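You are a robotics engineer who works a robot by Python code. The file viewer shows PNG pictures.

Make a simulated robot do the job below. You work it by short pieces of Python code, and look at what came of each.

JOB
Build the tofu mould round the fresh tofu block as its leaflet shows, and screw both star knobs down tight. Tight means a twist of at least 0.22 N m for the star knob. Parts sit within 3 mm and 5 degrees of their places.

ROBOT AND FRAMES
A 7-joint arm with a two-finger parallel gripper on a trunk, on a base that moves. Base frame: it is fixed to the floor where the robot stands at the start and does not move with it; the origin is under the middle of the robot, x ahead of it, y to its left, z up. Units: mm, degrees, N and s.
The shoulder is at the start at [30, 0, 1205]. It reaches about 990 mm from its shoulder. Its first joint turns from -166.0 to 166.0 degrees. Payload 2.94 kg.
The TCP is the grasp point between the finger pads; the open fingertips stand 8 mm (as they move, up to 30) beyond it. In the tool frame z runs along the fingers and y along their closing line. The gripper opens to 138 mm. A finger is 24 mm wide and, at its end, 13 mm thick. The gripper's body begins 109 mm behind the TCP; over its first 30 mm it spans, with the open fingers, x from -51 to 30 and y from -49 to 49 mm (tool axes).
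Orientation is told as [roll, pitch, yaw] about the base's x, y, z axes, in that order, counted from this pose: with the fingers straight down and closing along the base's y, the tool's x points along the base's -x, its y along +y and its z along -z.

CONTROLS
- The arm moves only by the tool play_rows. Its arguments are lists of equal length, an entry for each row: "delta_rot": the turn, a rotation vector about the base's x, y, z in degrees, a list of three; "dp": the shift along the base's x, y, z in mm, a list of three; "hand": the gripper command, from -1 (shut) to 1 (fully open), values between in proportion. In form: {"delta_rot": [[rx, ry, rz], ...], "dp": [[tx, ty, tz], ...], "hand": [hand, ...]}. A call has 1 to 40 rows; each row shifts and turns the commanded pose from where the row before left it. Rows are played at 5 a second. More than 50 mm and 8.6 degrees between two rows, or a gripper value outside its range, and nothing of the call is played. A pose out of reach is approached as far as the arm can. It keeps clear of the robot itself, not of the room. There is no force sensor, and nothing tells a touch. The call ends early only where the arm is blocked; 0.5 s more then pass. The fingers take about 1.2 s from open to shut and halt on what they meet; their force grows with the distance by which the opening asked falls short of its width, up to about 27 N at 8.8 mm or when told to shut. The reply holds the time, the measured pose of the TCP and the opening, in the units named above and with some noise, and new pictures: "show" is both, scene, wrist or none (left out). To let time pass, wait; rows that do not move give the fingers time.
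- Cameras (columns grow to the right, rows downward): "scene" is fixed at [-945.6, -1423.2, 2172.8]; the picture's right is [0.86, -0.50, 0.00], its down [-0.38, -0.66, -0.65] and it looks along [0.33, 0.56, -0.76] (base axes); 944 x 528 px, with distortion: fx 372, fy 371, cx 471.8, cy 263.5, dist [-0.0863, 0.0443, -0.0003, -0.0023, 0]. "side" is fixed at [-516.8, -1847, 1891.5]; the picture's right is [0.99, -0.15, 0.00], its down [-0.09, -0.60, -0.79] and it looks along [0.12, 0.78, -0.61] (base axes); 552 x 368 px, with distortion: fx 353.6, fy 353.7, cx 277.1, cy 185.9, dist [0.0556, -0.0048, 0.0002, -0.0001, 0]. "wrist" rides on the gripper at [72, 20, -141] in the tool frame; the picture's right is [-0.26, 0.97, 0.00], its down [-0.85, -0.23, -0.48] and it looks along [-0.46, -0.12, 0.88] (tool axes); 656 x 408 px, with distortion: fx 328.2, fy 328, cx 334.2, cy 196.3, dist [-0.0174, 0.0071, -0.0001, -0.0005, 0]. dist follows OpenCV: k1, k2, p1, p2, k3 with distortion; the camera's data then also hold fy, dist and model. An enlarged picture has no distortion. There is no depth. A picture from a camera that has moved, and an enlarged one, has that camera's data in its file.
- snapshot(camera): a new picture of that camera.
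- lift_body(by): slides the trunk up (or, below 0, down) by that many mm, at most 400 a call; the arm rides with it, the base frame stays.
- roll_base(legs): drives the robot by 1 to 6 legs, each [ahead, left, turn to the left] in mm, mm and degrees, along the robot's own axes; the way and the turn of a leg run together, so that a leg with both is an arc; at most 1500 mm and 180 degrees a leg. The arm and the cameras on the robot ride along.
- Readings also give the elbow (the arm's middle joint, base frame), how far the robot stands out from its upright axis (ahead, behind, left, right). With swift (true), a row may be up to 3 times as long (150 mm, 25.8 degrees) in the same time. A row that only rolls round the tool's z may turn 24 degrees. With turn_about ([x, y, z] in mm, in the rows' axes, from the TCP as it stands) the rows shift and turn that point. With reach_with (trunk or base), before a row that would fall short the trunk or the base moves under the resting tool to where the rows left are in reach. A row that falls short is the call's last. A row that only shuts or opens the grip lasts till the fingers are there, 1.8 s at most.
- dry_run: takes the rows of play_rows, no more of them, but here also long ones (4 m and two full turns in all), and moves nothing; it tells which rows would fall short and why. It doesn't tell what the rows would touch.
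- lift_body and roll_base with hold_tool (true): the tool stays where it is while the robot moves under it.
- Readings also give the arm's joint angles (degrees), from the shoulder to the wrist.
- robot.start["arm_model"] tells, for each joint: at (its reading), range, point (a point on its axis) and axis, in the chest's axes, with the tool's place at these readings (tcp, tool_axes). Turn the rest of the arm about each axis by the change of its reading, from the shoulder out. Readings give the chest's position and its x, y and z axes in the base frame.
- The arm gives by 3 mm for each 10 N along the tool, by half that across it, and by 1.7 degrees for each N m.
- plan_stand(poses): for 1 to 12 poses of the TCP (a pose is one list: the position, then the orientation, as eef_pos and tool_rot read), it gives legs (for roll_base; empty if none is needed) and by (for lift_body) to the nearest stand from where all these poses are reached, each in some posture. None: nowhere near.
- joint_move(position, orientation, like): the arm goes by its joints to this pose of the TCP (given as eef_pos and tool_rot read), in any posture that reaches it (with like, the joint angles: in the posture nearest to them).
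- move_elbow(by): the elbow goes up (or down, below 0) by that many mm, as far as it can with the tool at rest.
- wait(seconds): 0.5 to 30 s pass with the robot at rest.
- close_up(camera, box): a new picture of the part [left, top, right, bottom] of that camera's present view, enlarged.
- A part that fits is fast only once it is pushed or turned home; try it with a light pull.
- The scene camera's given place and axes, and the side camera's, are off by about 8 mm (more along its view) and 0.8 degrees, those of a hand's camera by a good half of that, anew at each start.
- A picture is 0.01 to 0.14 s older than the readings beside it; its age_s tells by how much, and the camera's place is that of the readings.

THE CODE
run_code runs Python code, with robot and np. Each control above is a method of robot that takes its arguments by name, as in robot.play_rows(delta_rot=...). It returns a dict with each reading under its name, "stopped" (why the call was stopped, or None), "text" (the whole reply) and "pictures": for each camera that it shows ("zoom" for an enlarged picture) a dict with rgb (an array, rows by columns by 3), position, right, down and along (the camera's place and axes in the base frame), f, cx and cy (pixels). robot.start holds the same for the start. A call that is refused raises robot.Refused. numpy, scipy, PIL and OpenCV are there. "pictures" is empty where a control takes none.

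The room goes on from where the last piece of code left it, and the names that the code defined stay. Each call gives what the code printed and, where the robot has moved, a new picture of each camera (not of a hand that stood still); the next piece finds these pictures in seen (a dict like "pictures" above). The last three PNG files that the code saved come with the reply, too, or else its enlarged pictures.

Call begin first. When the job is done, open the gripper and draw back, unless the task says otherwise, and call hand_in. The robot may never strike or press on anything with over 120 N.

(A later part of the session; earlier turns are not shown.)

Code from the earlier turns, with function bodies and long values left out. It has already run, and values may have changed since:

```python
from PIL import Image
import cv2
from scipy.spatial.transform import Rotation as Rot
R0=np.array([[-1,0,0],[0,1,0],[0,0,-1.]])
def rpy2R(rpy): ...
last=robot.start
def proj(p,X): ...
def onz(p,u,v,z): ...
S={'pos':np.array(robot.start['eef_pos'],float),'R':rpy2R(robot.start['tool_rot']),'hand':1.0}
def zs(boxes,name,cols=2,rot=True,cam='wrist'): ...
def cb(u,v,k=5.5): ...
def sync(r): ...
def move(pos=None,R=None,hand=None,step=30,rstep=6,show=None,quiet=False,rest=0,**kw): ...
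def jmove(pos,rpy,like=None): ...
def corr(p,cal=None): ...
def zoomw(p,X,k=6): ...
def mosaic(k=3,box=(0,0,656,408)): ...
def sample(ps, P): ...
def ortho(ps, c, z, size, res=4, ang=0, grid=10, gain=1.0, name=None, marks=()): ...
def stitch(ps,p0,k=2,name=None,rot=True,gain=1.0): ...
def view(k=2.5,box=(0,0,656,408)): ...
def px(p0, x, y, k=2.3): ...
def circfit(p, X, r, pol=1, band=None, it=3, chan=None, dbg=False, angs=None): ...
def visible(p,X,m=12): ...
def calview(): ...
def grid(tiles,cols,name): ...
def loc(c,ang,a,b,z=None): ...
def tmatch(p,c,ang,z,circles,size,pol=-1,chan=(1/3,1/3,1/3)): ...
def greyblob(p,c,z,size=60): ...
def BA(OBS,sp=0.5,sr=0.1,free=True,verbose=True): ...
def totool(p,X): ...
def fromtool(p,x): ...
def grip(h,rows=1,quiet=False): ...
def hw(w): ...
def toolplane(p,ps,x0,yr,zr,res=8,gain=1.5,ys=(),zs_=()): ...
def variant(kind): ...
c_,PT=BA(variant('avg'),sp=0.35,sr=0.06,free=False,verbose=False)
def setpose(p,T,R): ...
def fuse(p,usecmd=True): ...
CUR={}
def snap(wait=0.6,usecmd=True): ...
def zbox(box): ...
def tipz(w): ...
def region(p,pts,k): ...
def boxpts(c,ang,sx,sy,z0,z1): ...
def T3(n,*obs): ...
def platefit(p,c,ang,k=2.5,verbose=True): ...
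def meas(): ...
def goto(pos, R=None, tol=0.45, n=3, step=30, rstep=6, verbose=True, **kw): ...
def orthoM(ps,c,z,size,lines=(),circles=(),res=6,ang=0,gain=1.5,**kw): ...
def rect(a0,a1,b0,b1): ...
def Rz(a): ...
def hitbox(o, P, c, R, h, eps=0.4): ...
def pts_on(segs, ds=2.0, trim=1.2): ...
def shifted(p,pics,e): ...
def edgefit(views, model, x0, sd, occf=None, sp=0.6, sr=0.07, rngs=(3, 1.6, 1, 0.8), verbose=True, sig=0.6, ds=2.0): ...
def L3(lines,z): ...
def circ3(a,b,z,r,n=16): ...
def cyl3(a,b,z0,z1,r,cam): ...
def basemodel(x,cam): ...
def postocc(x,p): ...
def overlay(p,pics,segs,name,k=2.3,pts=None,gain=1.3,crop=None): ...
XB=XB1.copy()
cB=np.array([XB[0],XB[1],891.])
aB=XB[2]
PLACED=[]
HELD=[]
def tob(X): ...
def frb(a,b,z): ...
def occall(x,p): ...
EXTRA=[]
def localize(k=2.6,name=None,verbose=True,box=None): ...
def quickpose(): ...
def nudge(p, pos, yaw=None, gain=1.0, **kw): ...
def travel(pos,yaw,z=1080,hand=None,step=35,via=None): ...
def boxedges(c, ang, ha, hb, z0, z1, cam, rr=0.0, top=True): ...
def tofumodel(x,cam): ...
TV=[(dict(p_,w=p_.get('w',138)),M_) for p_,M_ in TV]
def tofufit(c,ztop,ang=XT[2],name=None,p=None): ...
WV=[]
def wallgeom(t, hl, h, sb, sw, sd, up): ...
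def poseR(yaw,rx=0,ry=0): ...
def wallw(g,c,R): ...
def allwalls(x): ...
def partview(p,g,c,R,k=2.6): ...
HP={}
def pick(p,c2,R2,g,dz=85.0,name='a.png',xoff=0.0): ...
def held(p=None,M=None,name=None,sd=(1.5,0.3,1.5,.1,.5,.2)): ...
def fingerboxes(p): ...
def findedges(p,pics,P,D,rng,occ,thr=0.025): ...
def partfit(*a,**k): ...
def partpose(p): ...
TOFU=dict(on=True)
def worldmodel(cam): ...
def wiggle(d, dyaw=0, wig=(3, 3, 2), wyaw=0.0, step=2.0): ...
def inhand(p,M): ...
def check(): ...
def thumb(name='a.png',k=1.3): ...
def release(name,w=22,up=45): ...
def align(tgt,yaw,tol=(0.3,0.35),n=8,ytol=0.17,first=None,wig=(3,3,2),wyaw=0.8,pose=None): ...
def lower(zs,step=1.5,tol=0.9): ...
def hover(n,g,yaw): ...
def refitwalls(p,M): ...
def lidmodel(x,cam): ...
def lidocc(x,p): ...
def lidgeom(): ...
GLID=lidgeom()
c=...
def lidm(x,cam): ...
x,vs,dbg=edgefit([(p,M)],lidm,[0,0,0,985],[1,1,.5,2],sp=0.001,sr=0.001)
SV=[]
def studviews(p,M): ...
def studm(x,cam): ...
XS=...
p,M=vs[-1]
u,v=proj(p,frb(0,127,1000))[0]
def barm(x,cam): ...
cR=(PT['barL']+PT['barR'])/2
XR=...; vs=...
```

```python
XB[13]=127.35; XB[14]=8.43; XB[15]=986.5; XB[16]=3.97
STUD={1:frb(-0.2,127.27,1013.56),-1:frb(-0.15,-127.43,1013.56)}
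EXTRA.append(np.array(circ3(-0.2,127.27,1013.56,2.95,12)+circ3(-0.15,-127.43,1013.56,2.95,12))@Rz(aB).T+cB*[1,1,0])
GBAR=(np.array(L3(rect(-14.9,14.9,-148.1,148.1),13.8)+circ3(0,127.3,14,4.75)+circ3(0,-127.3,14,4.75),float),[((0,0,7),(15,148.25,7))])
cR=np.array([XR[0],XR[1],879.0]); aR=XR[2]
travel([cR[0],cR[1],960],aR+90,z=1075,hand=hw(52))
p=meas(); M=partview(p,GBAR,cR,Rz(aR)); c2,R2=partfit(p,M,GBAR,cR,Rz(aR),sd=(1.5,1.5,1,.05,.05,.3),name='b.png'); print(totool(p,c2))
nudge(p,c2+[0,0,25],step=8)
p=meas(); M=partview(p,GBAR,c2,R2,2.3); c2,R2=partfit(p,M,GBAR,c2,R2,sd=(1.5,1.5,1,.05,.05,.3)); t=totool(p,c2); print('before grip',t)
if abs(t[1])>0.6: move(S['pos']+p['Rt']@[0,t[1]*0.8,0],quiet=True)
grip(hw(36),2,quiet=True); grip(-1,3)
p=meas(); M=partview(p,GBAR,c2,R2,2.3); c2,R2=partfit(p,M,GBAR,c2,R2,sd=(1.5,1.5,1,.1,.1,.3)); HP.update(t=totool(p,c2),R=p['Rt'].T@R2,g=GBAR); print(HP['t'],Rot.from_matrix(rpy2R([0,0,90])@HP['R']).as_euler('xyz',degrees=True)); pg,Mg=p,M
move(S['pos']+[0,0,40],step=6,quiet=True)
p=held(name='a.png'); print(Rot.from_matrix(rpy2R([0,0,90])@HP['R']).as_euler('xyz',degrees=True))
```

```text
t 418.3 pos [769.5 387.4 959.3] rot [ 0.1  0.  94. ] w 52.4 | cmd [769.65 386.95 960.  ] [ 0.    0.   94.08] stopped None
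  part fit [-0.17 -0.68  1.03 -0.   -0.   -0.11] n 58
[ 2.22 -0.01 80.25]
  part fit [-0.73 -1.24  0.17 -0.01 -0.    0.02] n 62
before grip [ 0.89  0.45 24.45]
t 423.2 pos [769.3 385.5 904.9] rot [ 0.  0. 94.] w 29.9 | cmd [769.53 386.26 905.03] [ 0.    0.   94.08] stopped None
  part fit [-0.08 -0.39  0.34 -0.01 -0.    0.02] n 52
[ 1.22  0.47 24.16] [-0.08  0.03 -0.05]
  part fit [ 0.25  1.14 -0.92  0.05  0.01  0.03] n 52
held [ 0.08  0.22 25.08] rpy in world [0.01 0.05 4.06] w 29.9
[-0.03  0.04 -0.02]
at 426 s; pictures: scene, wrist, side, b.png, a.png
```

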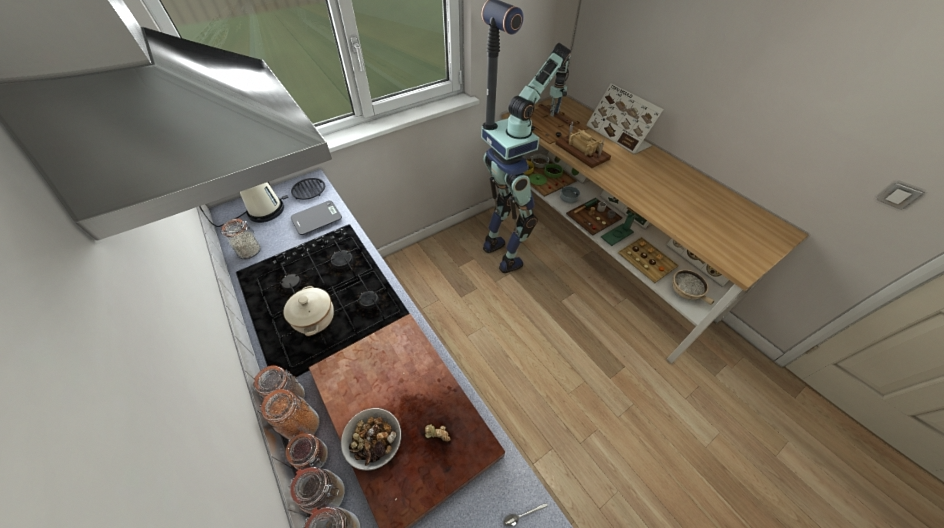

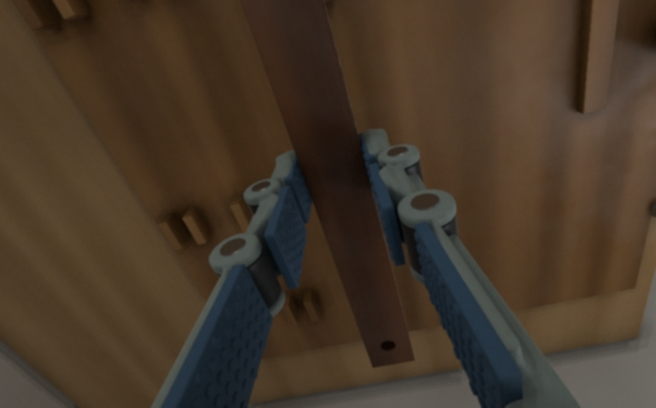

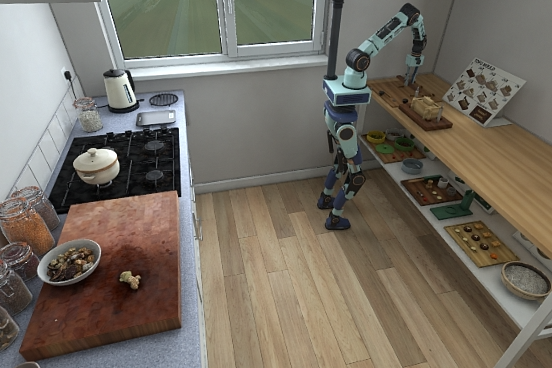

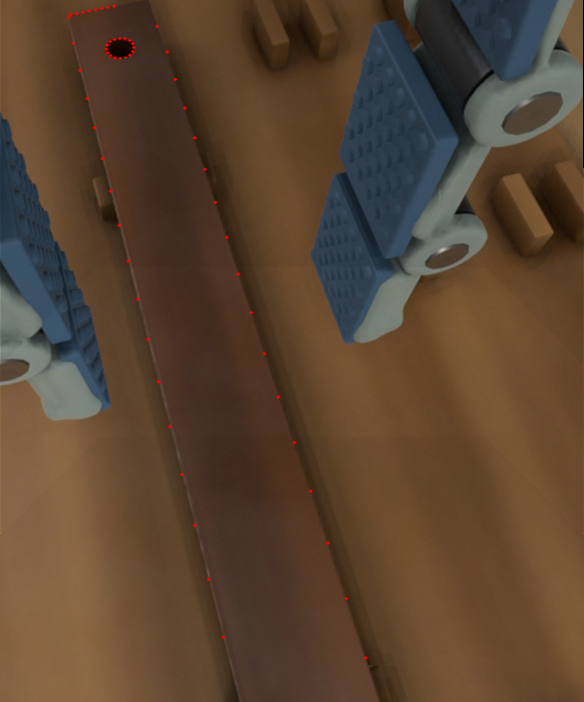

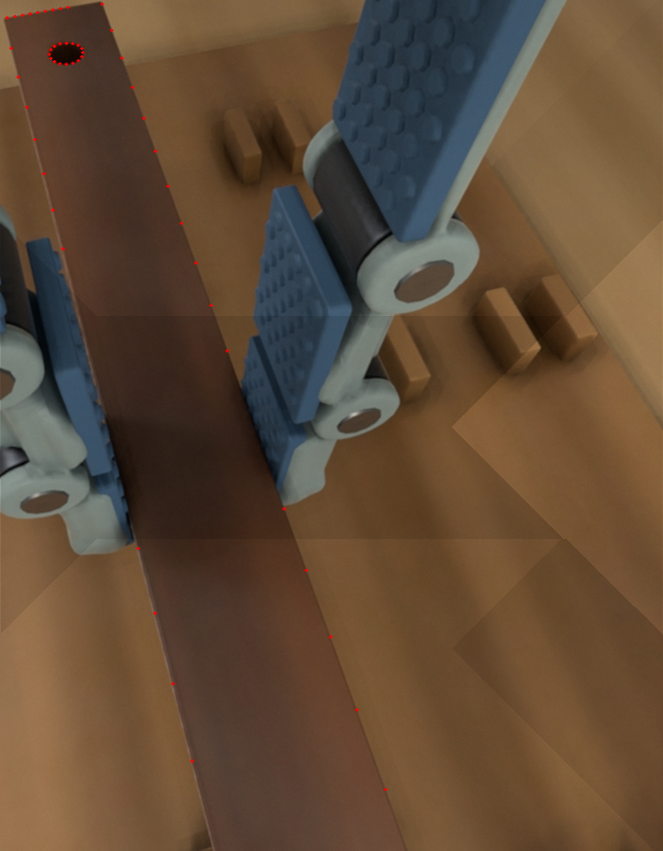

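```python
HP['t']=np.array([0.2,0.2,25.0])
travel(frb(0,0,1050),aB+90,z=1075,step=25)
p=held(); HP['t'][0]+=1.27*(HP['t'][2]-25.0); HP['t'][2]=25.0; print(HP['t'])
p=align([-0.17,-0.08,1016.5],0,tol=(0.35,0.4),ytol=0.17,n=10)
thumb()
```

```text
t 432.3 pos [ 700.2    0.9 1050.1] rot [ 0.2  0.1 95.1] w 29.9 | cmd [ 700.19    0.51 1050.  ] [ 0.    0.   94.81] stopped None
  part fit [-0.01  0.37 -0.2  -0.01  0.01 -0.  ] n 51
held [-0.17  0.21 25.2 ] rpy in world [-0.11  0.18  5.12] w 29.9
[ 0.09  0.21 25.  ]
  TCP in base frame [  -0.43   -0.15 1049.36] rot [ 0.08  0.11 90.3 ]
  part [  -0.68   -0.29 1024.37] [-0.15  0.12  0.28] err [ 0.51  0.21 -7.87] -0.28
  TCP in base frame [   1.05   -0.95 1041.95] rot [ 0.02  0.01 90.32]
  part [   0.83   -1.05 1016.95] [-0.05  0.06  0.29] err [-1.    0.97 -0.45] -0.29
  TCP in base frame [   0.6     0.57 1041.45] rot [-0.04 -0.04 89.8 ]
  part [   0.41    0.5  1016.45] [-0.    0.01 -0.22] err [-0.58 -0.58  0.05] 0.22
  TCP in base frame [   0.13   -0.56 1041.14] rot [ 0.    0.03 90.29]
  part [  -0.09   -0.66 1016.14] [-0.07  0.05  0.26] err [-0.08  0.58  0.36] -0.26
  TCP in base frame [  -0.48   -0.32 1041.92] rot [-0.04 -0.02 89.83]
  part [  -0.67   -0.4  1016.92] [-0.02  0.01 -0.2 ] err [ 0.5   0.32 -0.42] 0.2
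  TCP in base frame [   0.24    0.26 1041.43] rot [-0.   -0.07 89.78]
  part [   0.03    0.21 1016.43] [ 0.03  0.04 -0.25] err [-0.2  -0.29  0.07] 0.25
  TCP in base frame [   0.1    -0.39 1041.61] rot [ 0.02 -0.05 90.27]
  part [  -0.11   -0.46 1016.61] [0.02 0.06 0.25] err [-0.06  0.38 -0.11] -0.25
  TCP in base frame [   0.41    0.1  1041.64] rot [-0.05  0.01 90.  ]
  part [   0.22    0.01 1016.64] [-0.05 -0.   -0.02] err [-0.39 -0.09 -0.14] 0.02
  TCP in base frame [  -0.22    0.35 1041.46] rot [-0.05 -0.07 90.02]
  part [  -0.41    0.29 1016.45] [ 0.03 -0.01 -0.01] err [ 0.24 -0.37  0.05] 0.01
at 455 s; pictures: scene, wrist, side, a.png
```

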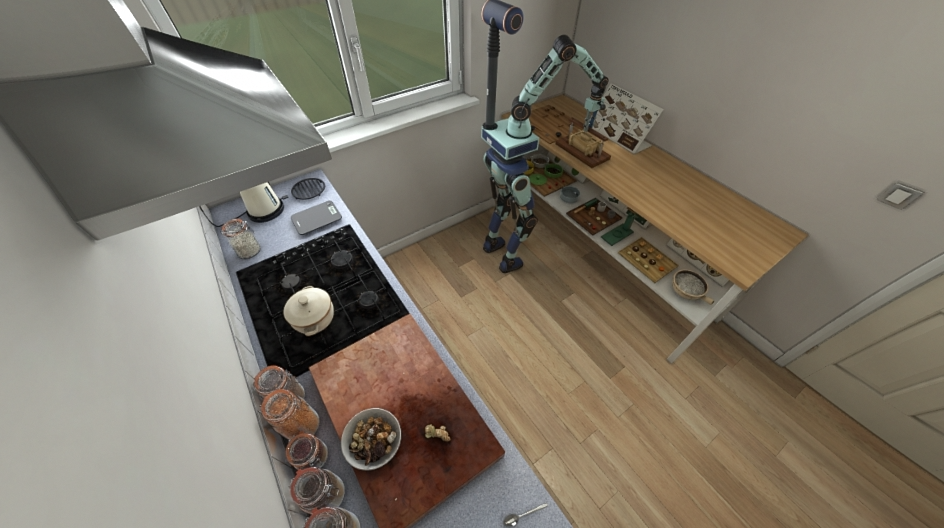

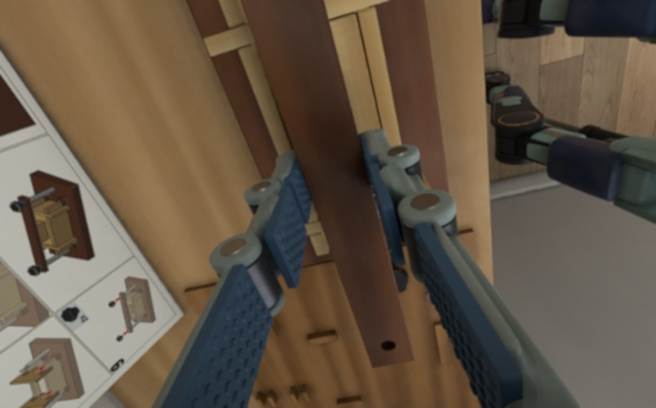

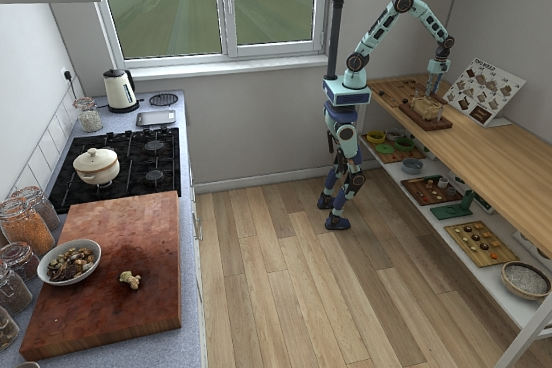

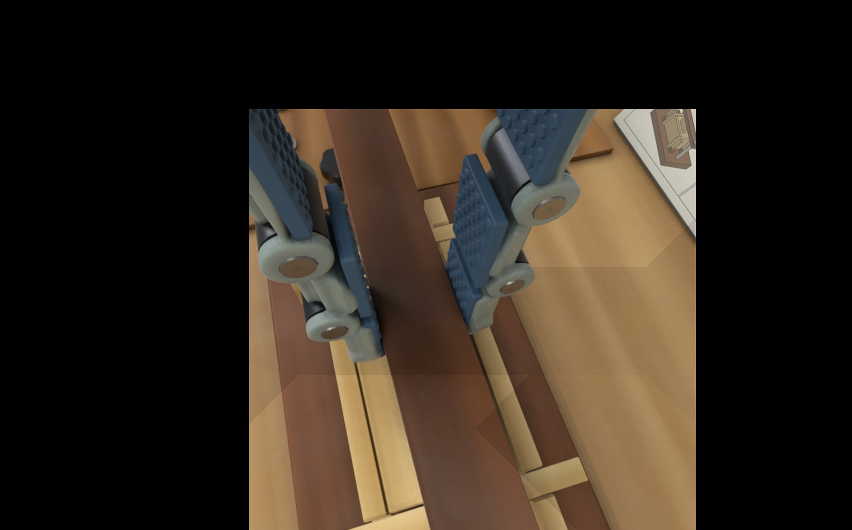

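```python
def farhole(p,name=None):
    X=fromtool(p,HP['t']+HP['R']@[0,127.3,14]); q=zoomw(p,X,6)
    cc,rr,e,inl=circfit(q,X,4.75,band=2.0)
    print('  far hole in tool',totool(p,cc),round(rr,2),round(inl,2)); return q
ims=[]; p=CUR['p']; c,e=partpose(p); ims.append(farhole(p)['rgb'])
for z in (1010.5,1003,995):
    move(S['pos']+[0,0,z-c[2]],step=1.5,quiet=True)
    p,M=localize(verbose=False); c,e=partpose(p); print('  part',c,e); q=farhole(p); ims.append(q['rgb'])
    if c[2]-z>0.9: print('held up'); break
grid([np.asarray(i)[::-1,::-1][60:360,130:530] for i in ims],4,'a.png')
```

```text
far hole in tool [-127.13    0.17   11.09] 4.89 0.88
  TCP in base frame [  -0.06   -0.31 1035.01] rot [-0.05 -0.01 90.01]
  part [  -0.24   -0.39 1010.01] [-0.02 -0.01 -0.01]
  far hole in tool [-127.19    0.17   11.09] 4.9 0.88
  TCP in base frame [   0.02   -0.43 1028.79] rot [-0.05  0.02 90.02]
  part [  -0.17   -0.52 1003.79] [-0.06 -0.   -0.  ]
  far hole in tool [-127.19    0.17   11.09] 4.91 0.72
  TCP in base frame [  -0.37   -0.46 1018.8 ] rot [-0.04 -0.03 90.06]
  part [ -0.57  -0.54 993.8 ] [-0.01  0.01  0.04]
  far hole in tool [-128.46   -1.43   11.09] 4.48 0.46
at 461 s; pictures: scene, wrist, side, a.png
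```

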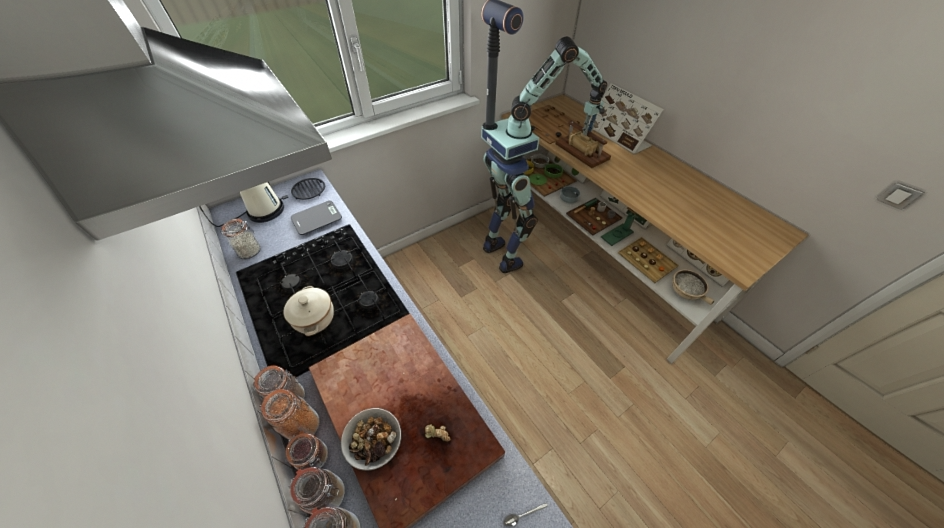

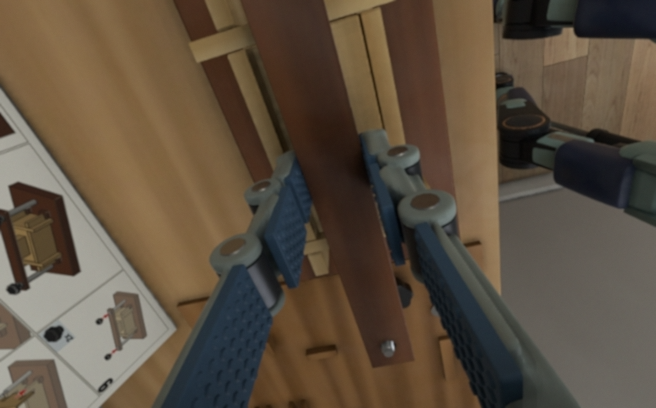

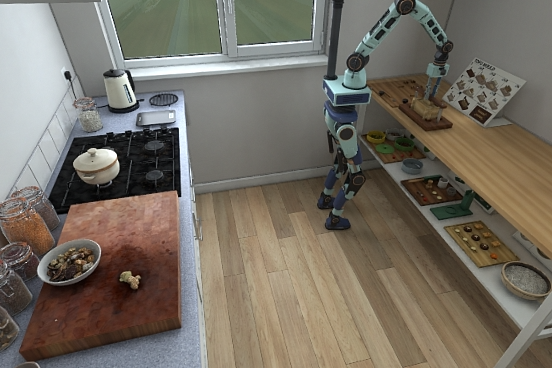

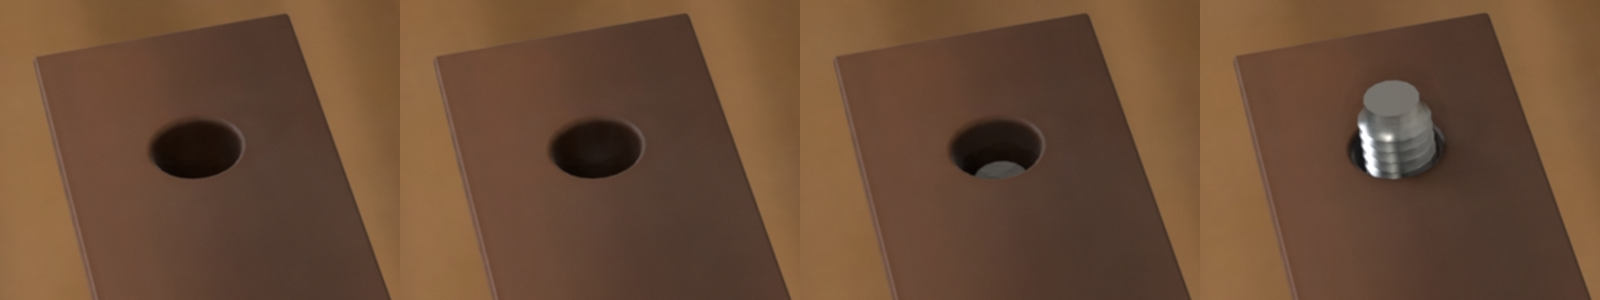

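```python
move(S['pos']+[0,0,986.8-c[2]],step=1.2,quiet=True)
p,M=localize(verbose=False); c,e=partpose(p); print('  part',c,e)
grip(hw(48),3,quiet=True); HELD[:]=[]
move(S['pos']+[0,0,65],step=8,quiet=True)
move(frb(-10,0,1100),[0,0,aB],hand=1,rstep=8,quiet=True)
PLACED.append((frb(0,0,993.5),Rz(aB),np.array([15.3,148.6,7.])))
p,M=localize(verbose=False)
def barm2(x,cam): return barm([*frb(x[0],x[1],0)[:2],aB+x[2],15,148.25,x[3]-14,x[3],127.3,4.75],cam)
XR2,vs,dbg=edgefit([(p,M)],barm2,[0,0,0,1000.5],[1,1,.5,2],sp=0.001,sr=0.001)
overlay(p,M,barm2(XR2,p['position']),'a.png',k=2)
```

```text
TCP in base frame [   0.25   -0.48 1012.82] rot [-0.08  0.05 90.07]
  part [  0.07  -0.59 987.82] [-0.09 -0.03  0.05]
  TCP in base frame [  -9.96   -0.67 1100.11] rot [ 0.05 -0.02  0.07]
  fit n 104 med 0.09 x [   0.12    0.72    0.11 1000.66] sd [0.13 0.23 0.05 0.34]
at 469 s; pictures: scene, wrist, side, a.png
```

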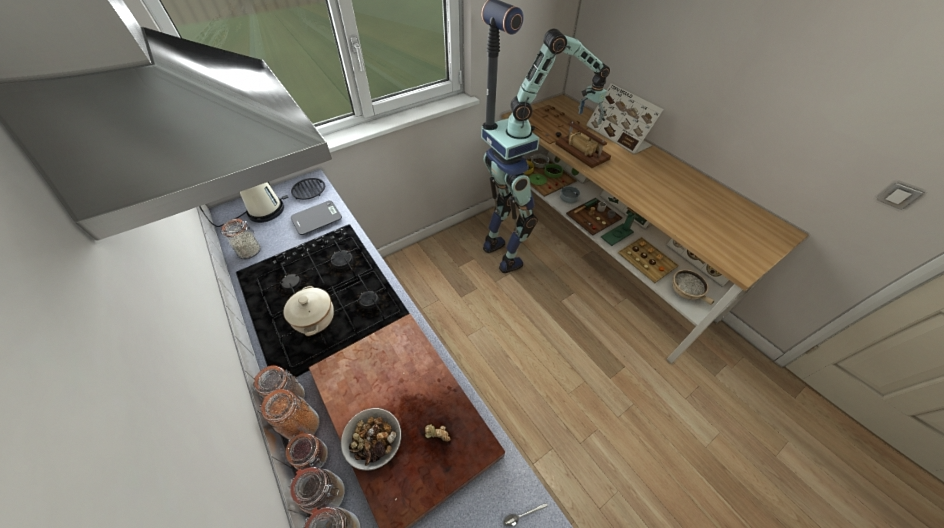

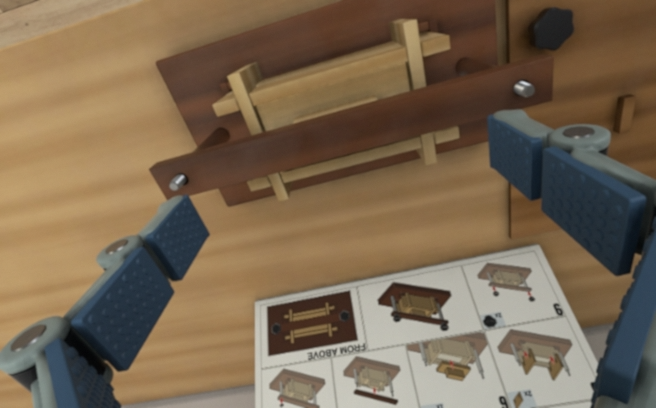

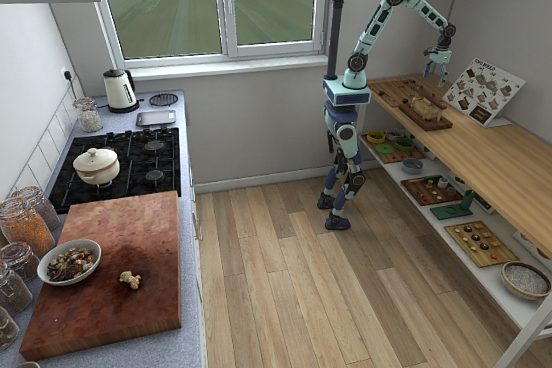

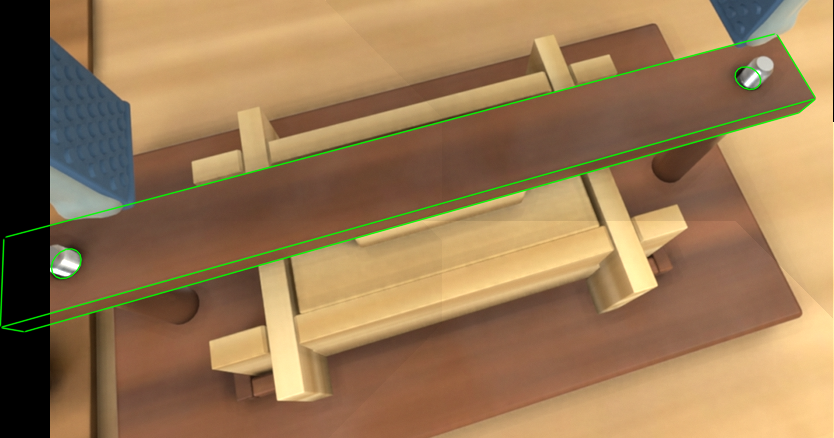

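```python
EXTRA.append(np.array(L3(rect(-14.85,14.85,-148.1,148.1),1000.4))@Rz(aB+0.1).T+frb(0.1,0.6,0))
w2=np.array([619.1,259.7,871.5]); w1=np.array([541.1,485.7,867.3])
WW={'w1':[],'w2':[]}
def shoot(n,X,k=6):
    p=meas(); q=zoomw(p,X,k); WW[n].append((p,[q])); return q
ims=[]
travel([560,262,960],4.1,z=1090); ims.append(shoot('w2',w2))
move([600,275,935],[0,0,94.1],rstep=8); ims.append(shoot('w2',w2))
move([545,400,965],[0,0,94.1],rstep=8); ims.append(shoot('w1',w1))
move([541,485,945],[0,0,94.1],rstep=8); ims.append(shoot('w1',w1))
move([541,485,945],[0,0,4.1],rstep=8); ims.append(shoot('w1',w1)); print(last['joint angles'])
grid([np.asarray(q['rgb'])[::-1,::-1][40:380,110:550] for q in ims],3,'a.png')
```

```text
t 473.2 pos [558.5 259.9 959.5] rot [-0.3 -0.1  4.4] w 137.5 | cmd [560. 262. 960.] [0.  0.  4.1] stopped None
t 476.5 pos [599.  273.8 935. ] rot [ 0.   0.1 94.2] w 137.5 | cmd [600. 275. 935.] [ 0.   0.  94.1] stopped None
t 478.6 pos [543.8 399.3 965.4] rot [-0.1  0.3 94. ] w 137.5 | cmd [545. 400. 965.] [ 0.   0.  94.1] stopped None
t 480.2 pos [539.7 483.1 943.4] rot [ 0.   0.3 94. ] w 137.5 | cmd [541. 485. 945.] [ 0.   0.  94.1] stopped None
t 483.6 pos [540.2 483.4 946.3] rot [-0.1  0.3  3.9] w 137.5 | cmd [541. 485. 945.] [0.  0.  4.1] stopped None
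[-35.6, 35.9, 21.7, 111.1, -21.0, 37.0, 66.3]
at 484 s; pictures: scene, wrist, side, a.png
```

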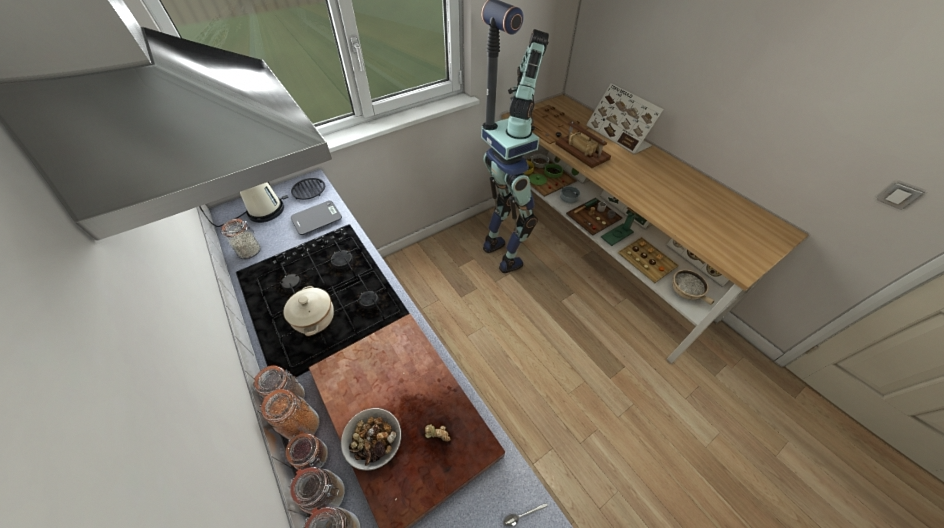

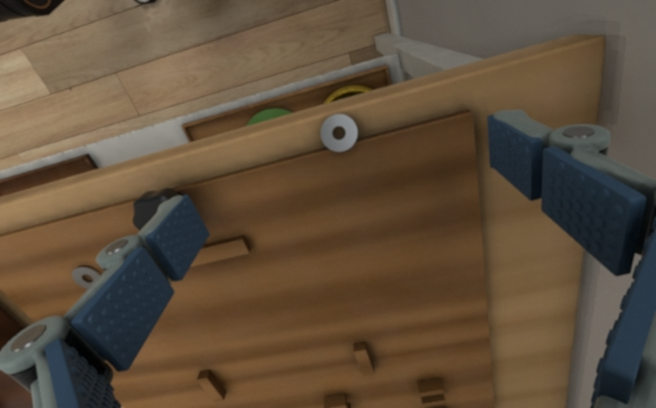

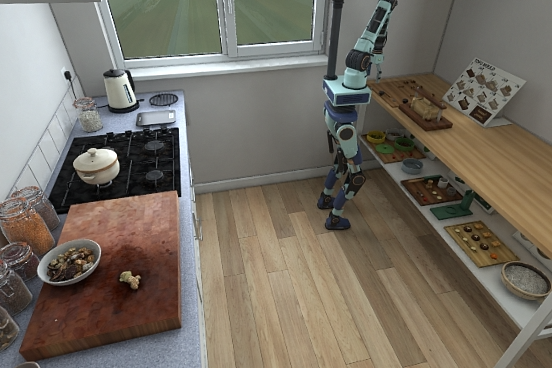

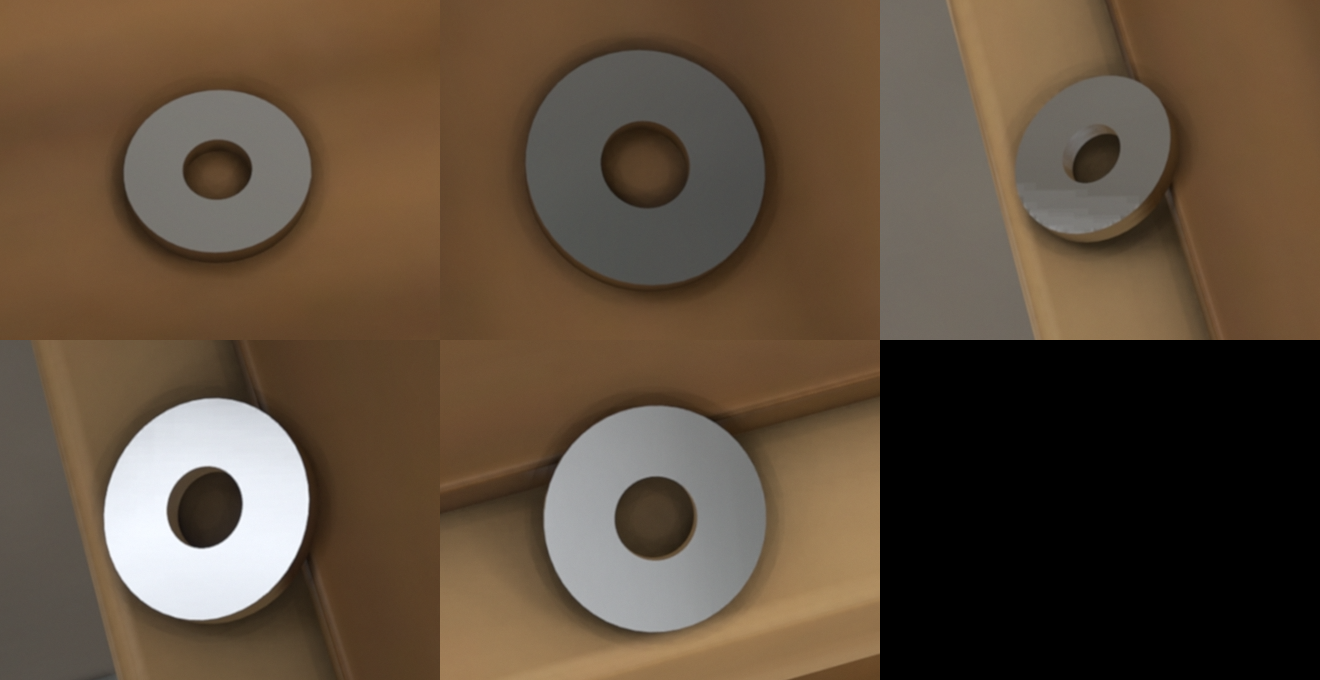

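```python
def ringm(x,cam,low=False):
    R=Rot.from_rotvec([x[3],x[4],0],degrees=True).as_matrix()
    sg=circ3(0,0,0,x[5],28)+circ3(0,0,0,x[6],14)
    if low:
        cl=R.T@(cam-np.array(x[:3])); d=cl[:2]/np.linalg.norm(cl[:2])
        sg+=[s for s in circ3(0,0,-x[7],x[5],28) if np.mean(s,0)[:2]@d>0.8*x[5]]
    return np.array(sg)@R.T+np.array(x[:3])
X2,vs2,dbg=edgefit(WW['w2'],ringm,[*w2,0,0,12,4.4],[1.5,1.5,1.5,.01,.01,.3,.3],None,sp=0.6,rngs=(2.5,1.5,0.7,0.4),sig=0.2)
X1,vs1,dbg=edgefit(WW['w1'],ringm,[*w1,1.4,-20,12,4.4],[1.5,1.5,1.5,5,8,.05,.1],None,sp=0.6,rngs=(2.5,1.5,1,0.7,0.4),sig=0.2)
def showring(q,x,th=3):
    im=np.asarray(q['rgb']).copy()
    for s in ringm(list(x)+[th],q['position'],True):
        a,b=np.round(proj(q,s)*16).astype(int); cv2.line(im,tuple(map(int,a)),tuple(map(int,b)),(0,255,0),1,cv2.LINE_AA,4)
    return im[::-1,::-1][40:380,110:550]
grid([showring(vs2[0][1][0],X2),showring(vs1[0][1][0],X1),showring(vs1[1][1][0],X1)],3,'a.png')
q=vs1[2][1][0]; R=Rz(4.1)
# table edge and tray edge, from the yaw-4 view
for n,uv,z in(('tray top edge',(480,490),869.2),('tray foot',(480,502),862),('table edge',(800,660),862)):
    u,v=655-(uv[0]-440+110),411-(uv[1]-340+40); print(n,R.T@(onz(q,u,v,z)-X1[:3]))
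```

```text
fit n 84 med 0.02 x [618.22 259.91 871.93   0.    -0.    12.02   4.39] sd [0.55 0.43 1.06 0.01 0.01 0.07 0.05]
  view corr [[ 0.    0.    0.   -0.09  0.11 -0.04]
 [-0.   -0.    0.    0.23 -0.14 -0.03]] sd [0.07 0.07 0.07 0.49 0.45 0.52]
  fit n 126 med 0.02 x [539.91 485.91 868.69   1.8  -23.21  12.04   4.37] sd [0.36 0.4  0.71 0.53 0.58 0.04 0.04]
  view corr [[-0.02  0.01  0.01 -0.42 -0.44 -0.37]
 [ 0.01 -0.   -0.    0.2   0.65  0.12]
 [-0.   -0.01 -0.    0.41 -0.24  0.03]] sd [0.07 0.07 0.07 0.36 0.46 0.5 ]
tray top edge [ 7.95 17.5   0.51]
tray foot [ 9.11 17.91 -6.69]
table edge [-17.39 -11.33  -6.69]
at 484 s; pictures: a.png
```

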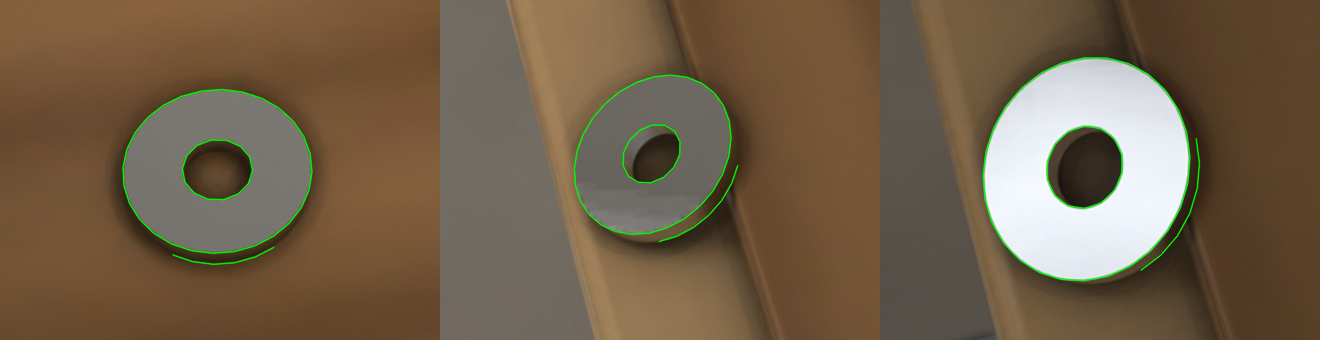

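```python
def washfit(p,X,R=None,sdt=0.01,k=5,verbose=True):
    # washer top centre; R: its axes in the world
    R=np.eye(3) if R is None else R; X=np.array(X,float); q=zoomw(p,X,k); base=np.array(circ3(0,0,0,12.03,28)+circ3(0,0,0,4.38,14))
    def m(x,cam): return base@(R@Rot.from_rotvec([x[3],x[4],0],degrees=True).as_matrix()).T+X+x[:3]
    global fingerboxes
    fb=fingerboxes; fingerboxes=lambda p:[(fromtool(p,[0,s*(p['w']/2+7),tipz(p['w'])-20]),p['Rt'],np.array([12.5,7,20.])) for s in(-1,1)]
    try: x,vs,dbg=edgefit([(p,[q])],m,np.zeros(5),[1.5,1.5,2,sdt,sdt],None,sp=0.001,sr=0.001,rngs=(2.5,1.5,0.7,0.4),sig=0.15,verbose=False)
    finally: fingerboxes=fb
    X=X+x[:3]; R=R@Rot.from_rotvec([x[3],x[4],0],degrees=True).as_matrix()
    if verbose: print('  washer',X,'in tool',totool(p,X),'normal',p['Rt'].T@R[:,2],'n',len(dbg[0]),'w',p['w'])
    im=np.asarray(q['rgb']).copy()
    for a in np.round(proj(q,dbg[0])*16).astype(int): cv2.circle(im,tuple(map(int,a)),20,(255,0,0),-1,cv2.LINE_AA,4)
    return X,R,im[::-1,::-1]
w2=X2[:3].copy()
move([560,440,960],[0,0,4.1],hand=hw(34),quiet=True); move([w2[0],w2[1],960],quiet=True); move([w2[0],w2[1],915],step=15,quiet=True)
p=meas(); X,R,im0=washfit(p,w2)
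nudge(p,X+[0,0,31],step=4)
p=meas(); X,R,im1=washfit(p,X); ims=[im0,im1]
t=totool(p,X)
if np.hypot(t[0],t[1])>0.8: nudge(p,X+[0,0,31],step=4); p=meas(); X,R,im1=washfit(p,X)
for i in range(5):
    move(S['pos']+[0,0,-1.0],quiet=True); p=meas(); X,R,im=washfit(p,X); print(last['eef_pos'],S['pos'])
grid([im1,im],2,'a.png')
```

```text
washer [617.98 260.57 872.93] in tool [-0.13  1.23 42.86] normal [-0. -0. -1.] n 42 w 33.6
  washer [618.56 259.52 872.64] in tool [-0.94  0.47 30.39] normal [-0. -0. -1.] n 42 w 33.6
  washer [617.93 260.02 872.94] in tool [-0.16 -0.38 31.47] normal [-0. -0. -1.] n 42 w 33.6
  washer [619.14 260.28 872.7 ] in tool [ 0.52  0.24 29.75] normal [-0. -0. -1.] n 42 w 33.6
[620.1, 259.1, 901.8] [618.56 259.52 902.64]
  washer [618.2  259.77 873.17] in tool [ 0.5   0.2  28.86] normal [-0. -0. -1.] n 42 w 33.6
[619.4, 259.2, 901.6] [618.56 259.52 901.64]
  washer [617.69 259.16 872.57] in tool [ 0.47  0.17 27.93] normal [-0. -0. -1.] n 42 w 33.6
[618.0, 258.2, 900.2] [618.56 259.52 900.64]
  washer [617.5  259.96 873.16] in tool [-0.35 -0.4  26.95] normal [-0. -0. -1.] n 42 w 33.6
[617.4, 260.6, 899.6] [618.56 259.52 899.64]
  washer [618.2  260.75 872.76] in tool [-0.28 -0.4  25.84] normal [-0. -0. -1.] n 42 w 33.6
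[617.6, 261.5, 898.1] [618.56 259.52 898.64]
at 497 s; pictures: scene, wrist, side, a.png
```

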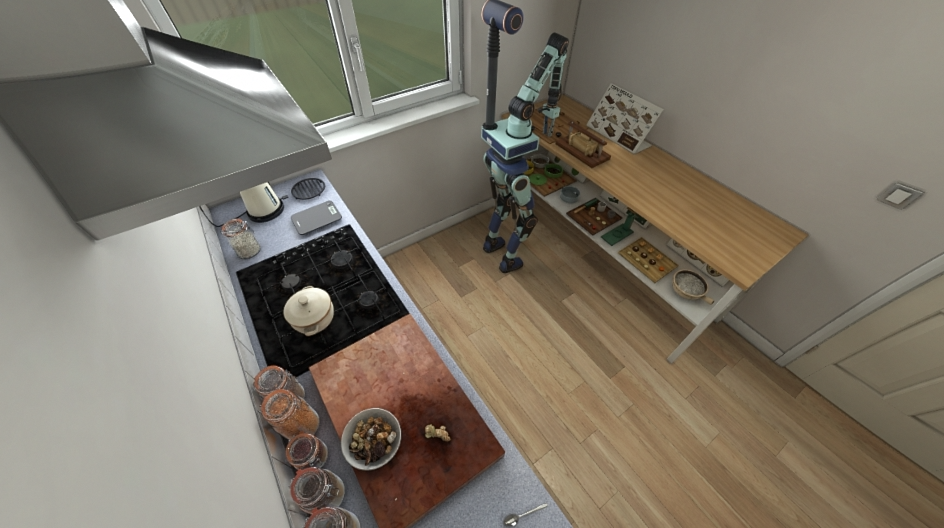

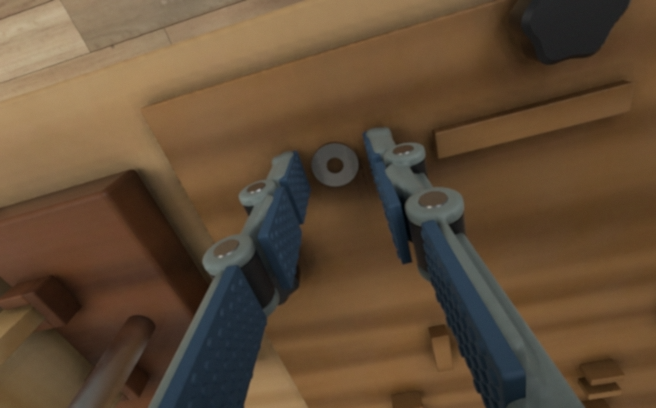

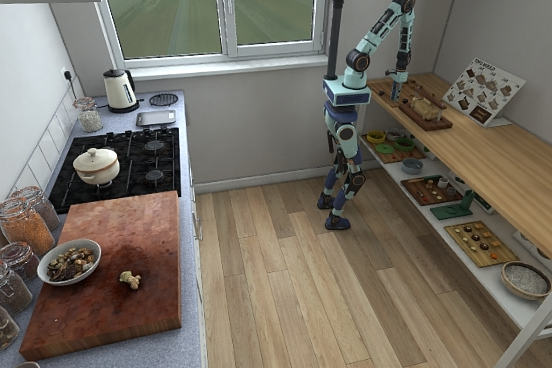

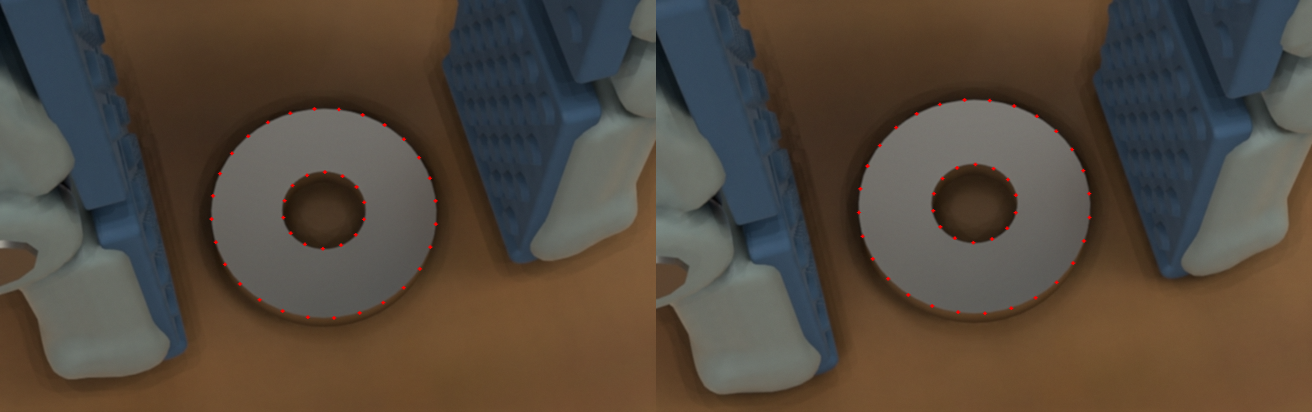

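```python
zprev=totool(p,X)[2]
for i in range(4):
    move(S['pos']+[0,0,-0.7],quiet=True); p=meas(); X,R,im=washfit(p,X); z=totool(p,X)[2]; print(last['eef_pos'],S['pos'],zprev-z)
    if zprev-z<0.35: break
    zprev=z
Image.fromarray(im.copy()).save('a.png')
```

```text
washer [618.68 261.02 873.45] in tool [-0.36 -0.41 25.36] normal [-0. -0. -1.] n 42 w 33.6
[617.9, 261.6, 899.4] [618.56 259.52 897.94] 0.48385438782767665
  washer [618.13 261.21 873.28] in tool [-0.32 -0.31 25.38] normal [ 0. -0. -1.] n 42 w 33.6
[618.0, 261.4, 899.3] [618.56 259.52 897.24] -0.017603351020959224
at 499 s; pictures: scene, wrist, side, a.png
```

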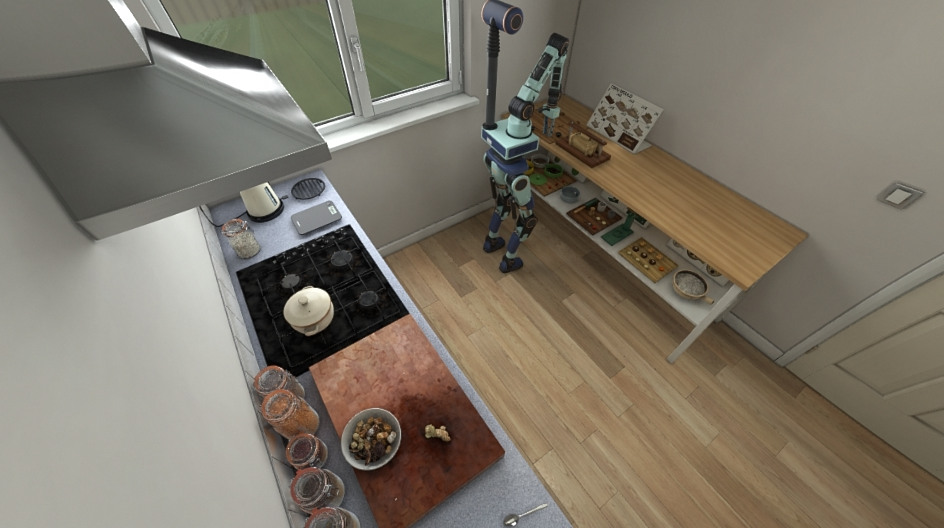

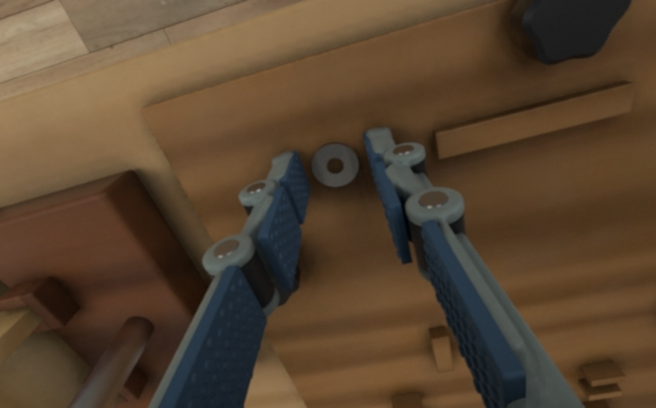

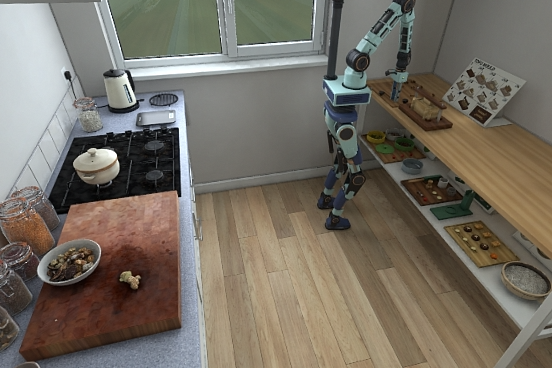

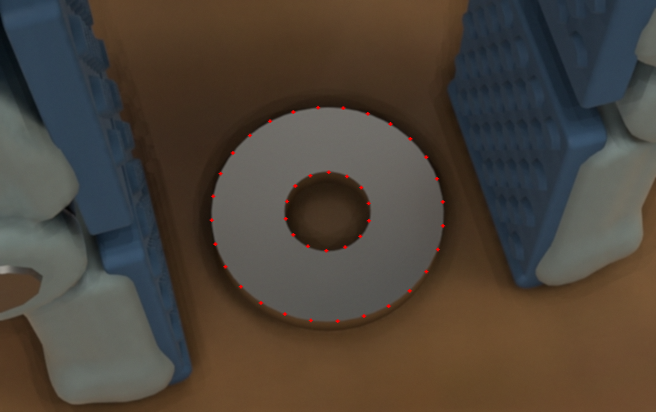

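```python
grip(hw(28),2,quiet=True); grip(hw(19),3)
p=meas(); X,R,im0=washfit(p,X,sdt=5); t=totool(p,X)
move(S['pos']+[0,0,6],step=1.5,quiet=True); move(S['pos']+[0,0,25],step=6,quiet=True)
p=meas(); X,R,im=washfit(p,fromtool(p,t),sdt=5); t=totool(p,X)
grid([im0,im],2,'a.png')
```

```text
t 500.8 pos [618.7 260.  897.1] rot [0.  0.  4.3] w 23.7 | cmd [618.56 259.52 897.24] [0.  0.  4.1] stopped None
  washer [618.52 260.26 872.1 ] in tool [ 0.37  0.18 24.86] normal [ 0. -0. -1.] n 36 w 23.7
  washer [618.45 259.96 901.95] in tool [ 0.03  0.1  25.68] normal [ 0.01  0.   -1.  ] n 35 w 23.7
at 505 s; pictures: scene, wrist, side, a.png
```

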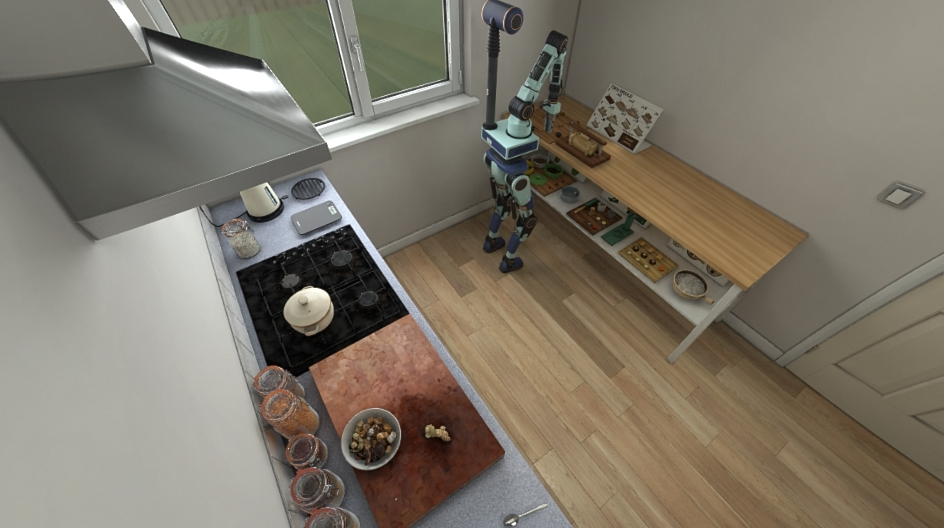

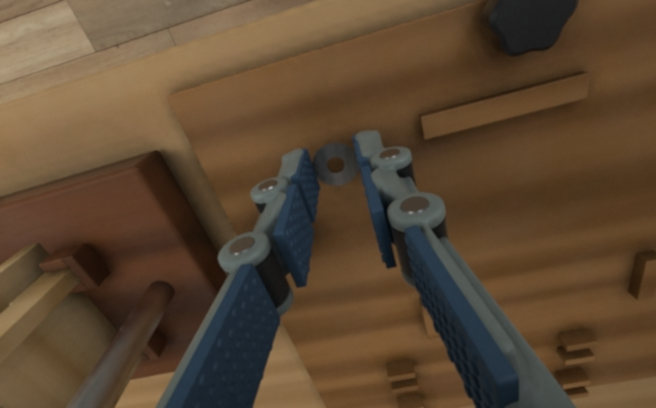

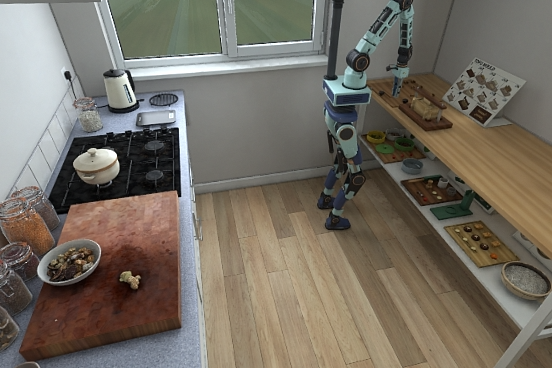

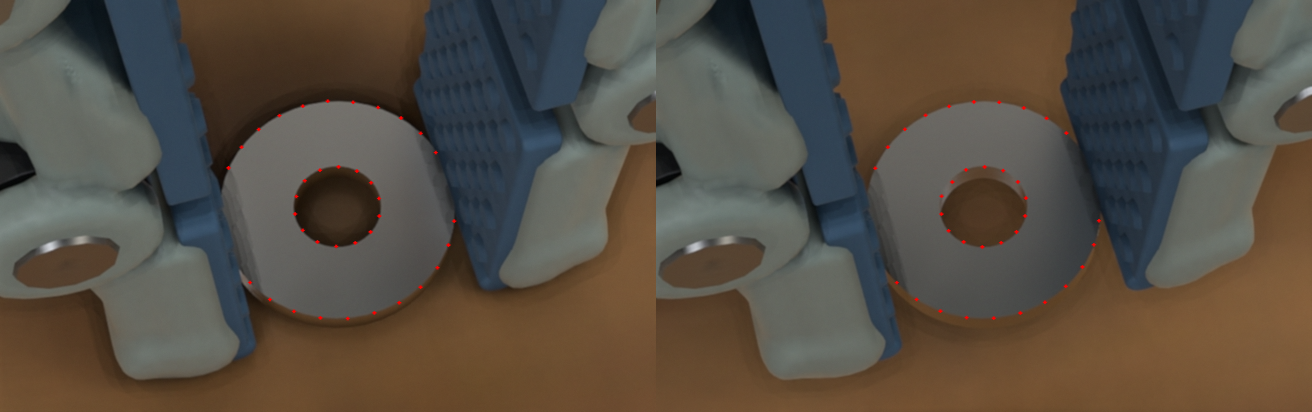

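```python
def setwasher(t,R=None):
    HP.update(t=np.array(t,float)+[0,0,2.8],R=R0.T if R is None else R,g=None); HELD[:]=[(np.array(t)+[0,0,1.4],np.eye(3),[11,11,1.6])]
def studcheck(p,s):
    q=zoomw(p,STUD[s],6); cc,rr,e,inl=circfit(q,STUD[s],2.95,pol=0,band=0.8); print('  stud top seen at',tob(cc),round(rr,2),round(inl,2)); return q
setwasher([0.1,0.1,25.6])
travel(frb(-0.2,127.27,1110),aB,z=1110,step=20)
p,M=localize(); q=studcheck(p,1)
nudge(p,frb(-0.1,127.2,1048),step=8)
p=align([-0.2,127.27,1016.5],None,tol=(0.25,0.25),n=10,wyaw=0)
X,R,im=washfit(p,fromtool(p,[0.1,0.1,25.6]),sdt=5)
grid([np.asarray(q['rgb'])[::-1,::-1],im],2,'a.png')
```

```text
t 509.3 pos [ 687.7  126.4 1110.1] rot [-0.5 -0.1  4.7] w 23.7 | cmd [ 689.32  127.31 1110.  ] [0.   0.   4.81] stopped None
  fit n 728 med 0.15 x [] sd []
  view corr [[ 0.16 -0.03  0.05  0.84  0.53 -0.24]] sd [0.05 0.05 0.02 0.16 0.17 0.24]
  TCP in base frame [  -0.69  128.16 1109.39] rot [-0.39 -0.1  -0.01]
  stud top seen at [  -0.21  127.45 1013.56] 3.3 0.56
  TCP in base frame [   0.78  128.1  1048.37] rot [-0.07 -0.26  0.05]
  part [   0.81  128.17 1019.97] [-0.07 -0.26  0.05] err [-1.01 -0.9  -3.47] 0
  TCP in base frame [  -0.01  127.23 1044.69] rot [-0.08 -0.29  0.05]
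  part [   0.03  127.29 1016.29] [-0.08 -0.29  0.05] err [-0.23 -0.02  0.21] 0
  washer [ 688.68  127.58 1019.95] in tool [ 0.93  0.39 24.74] normal [ 0.1   0.03 -0.99] n 31 w 23.7
at 515 s; pictures: scene, wrist, side, a.png
```

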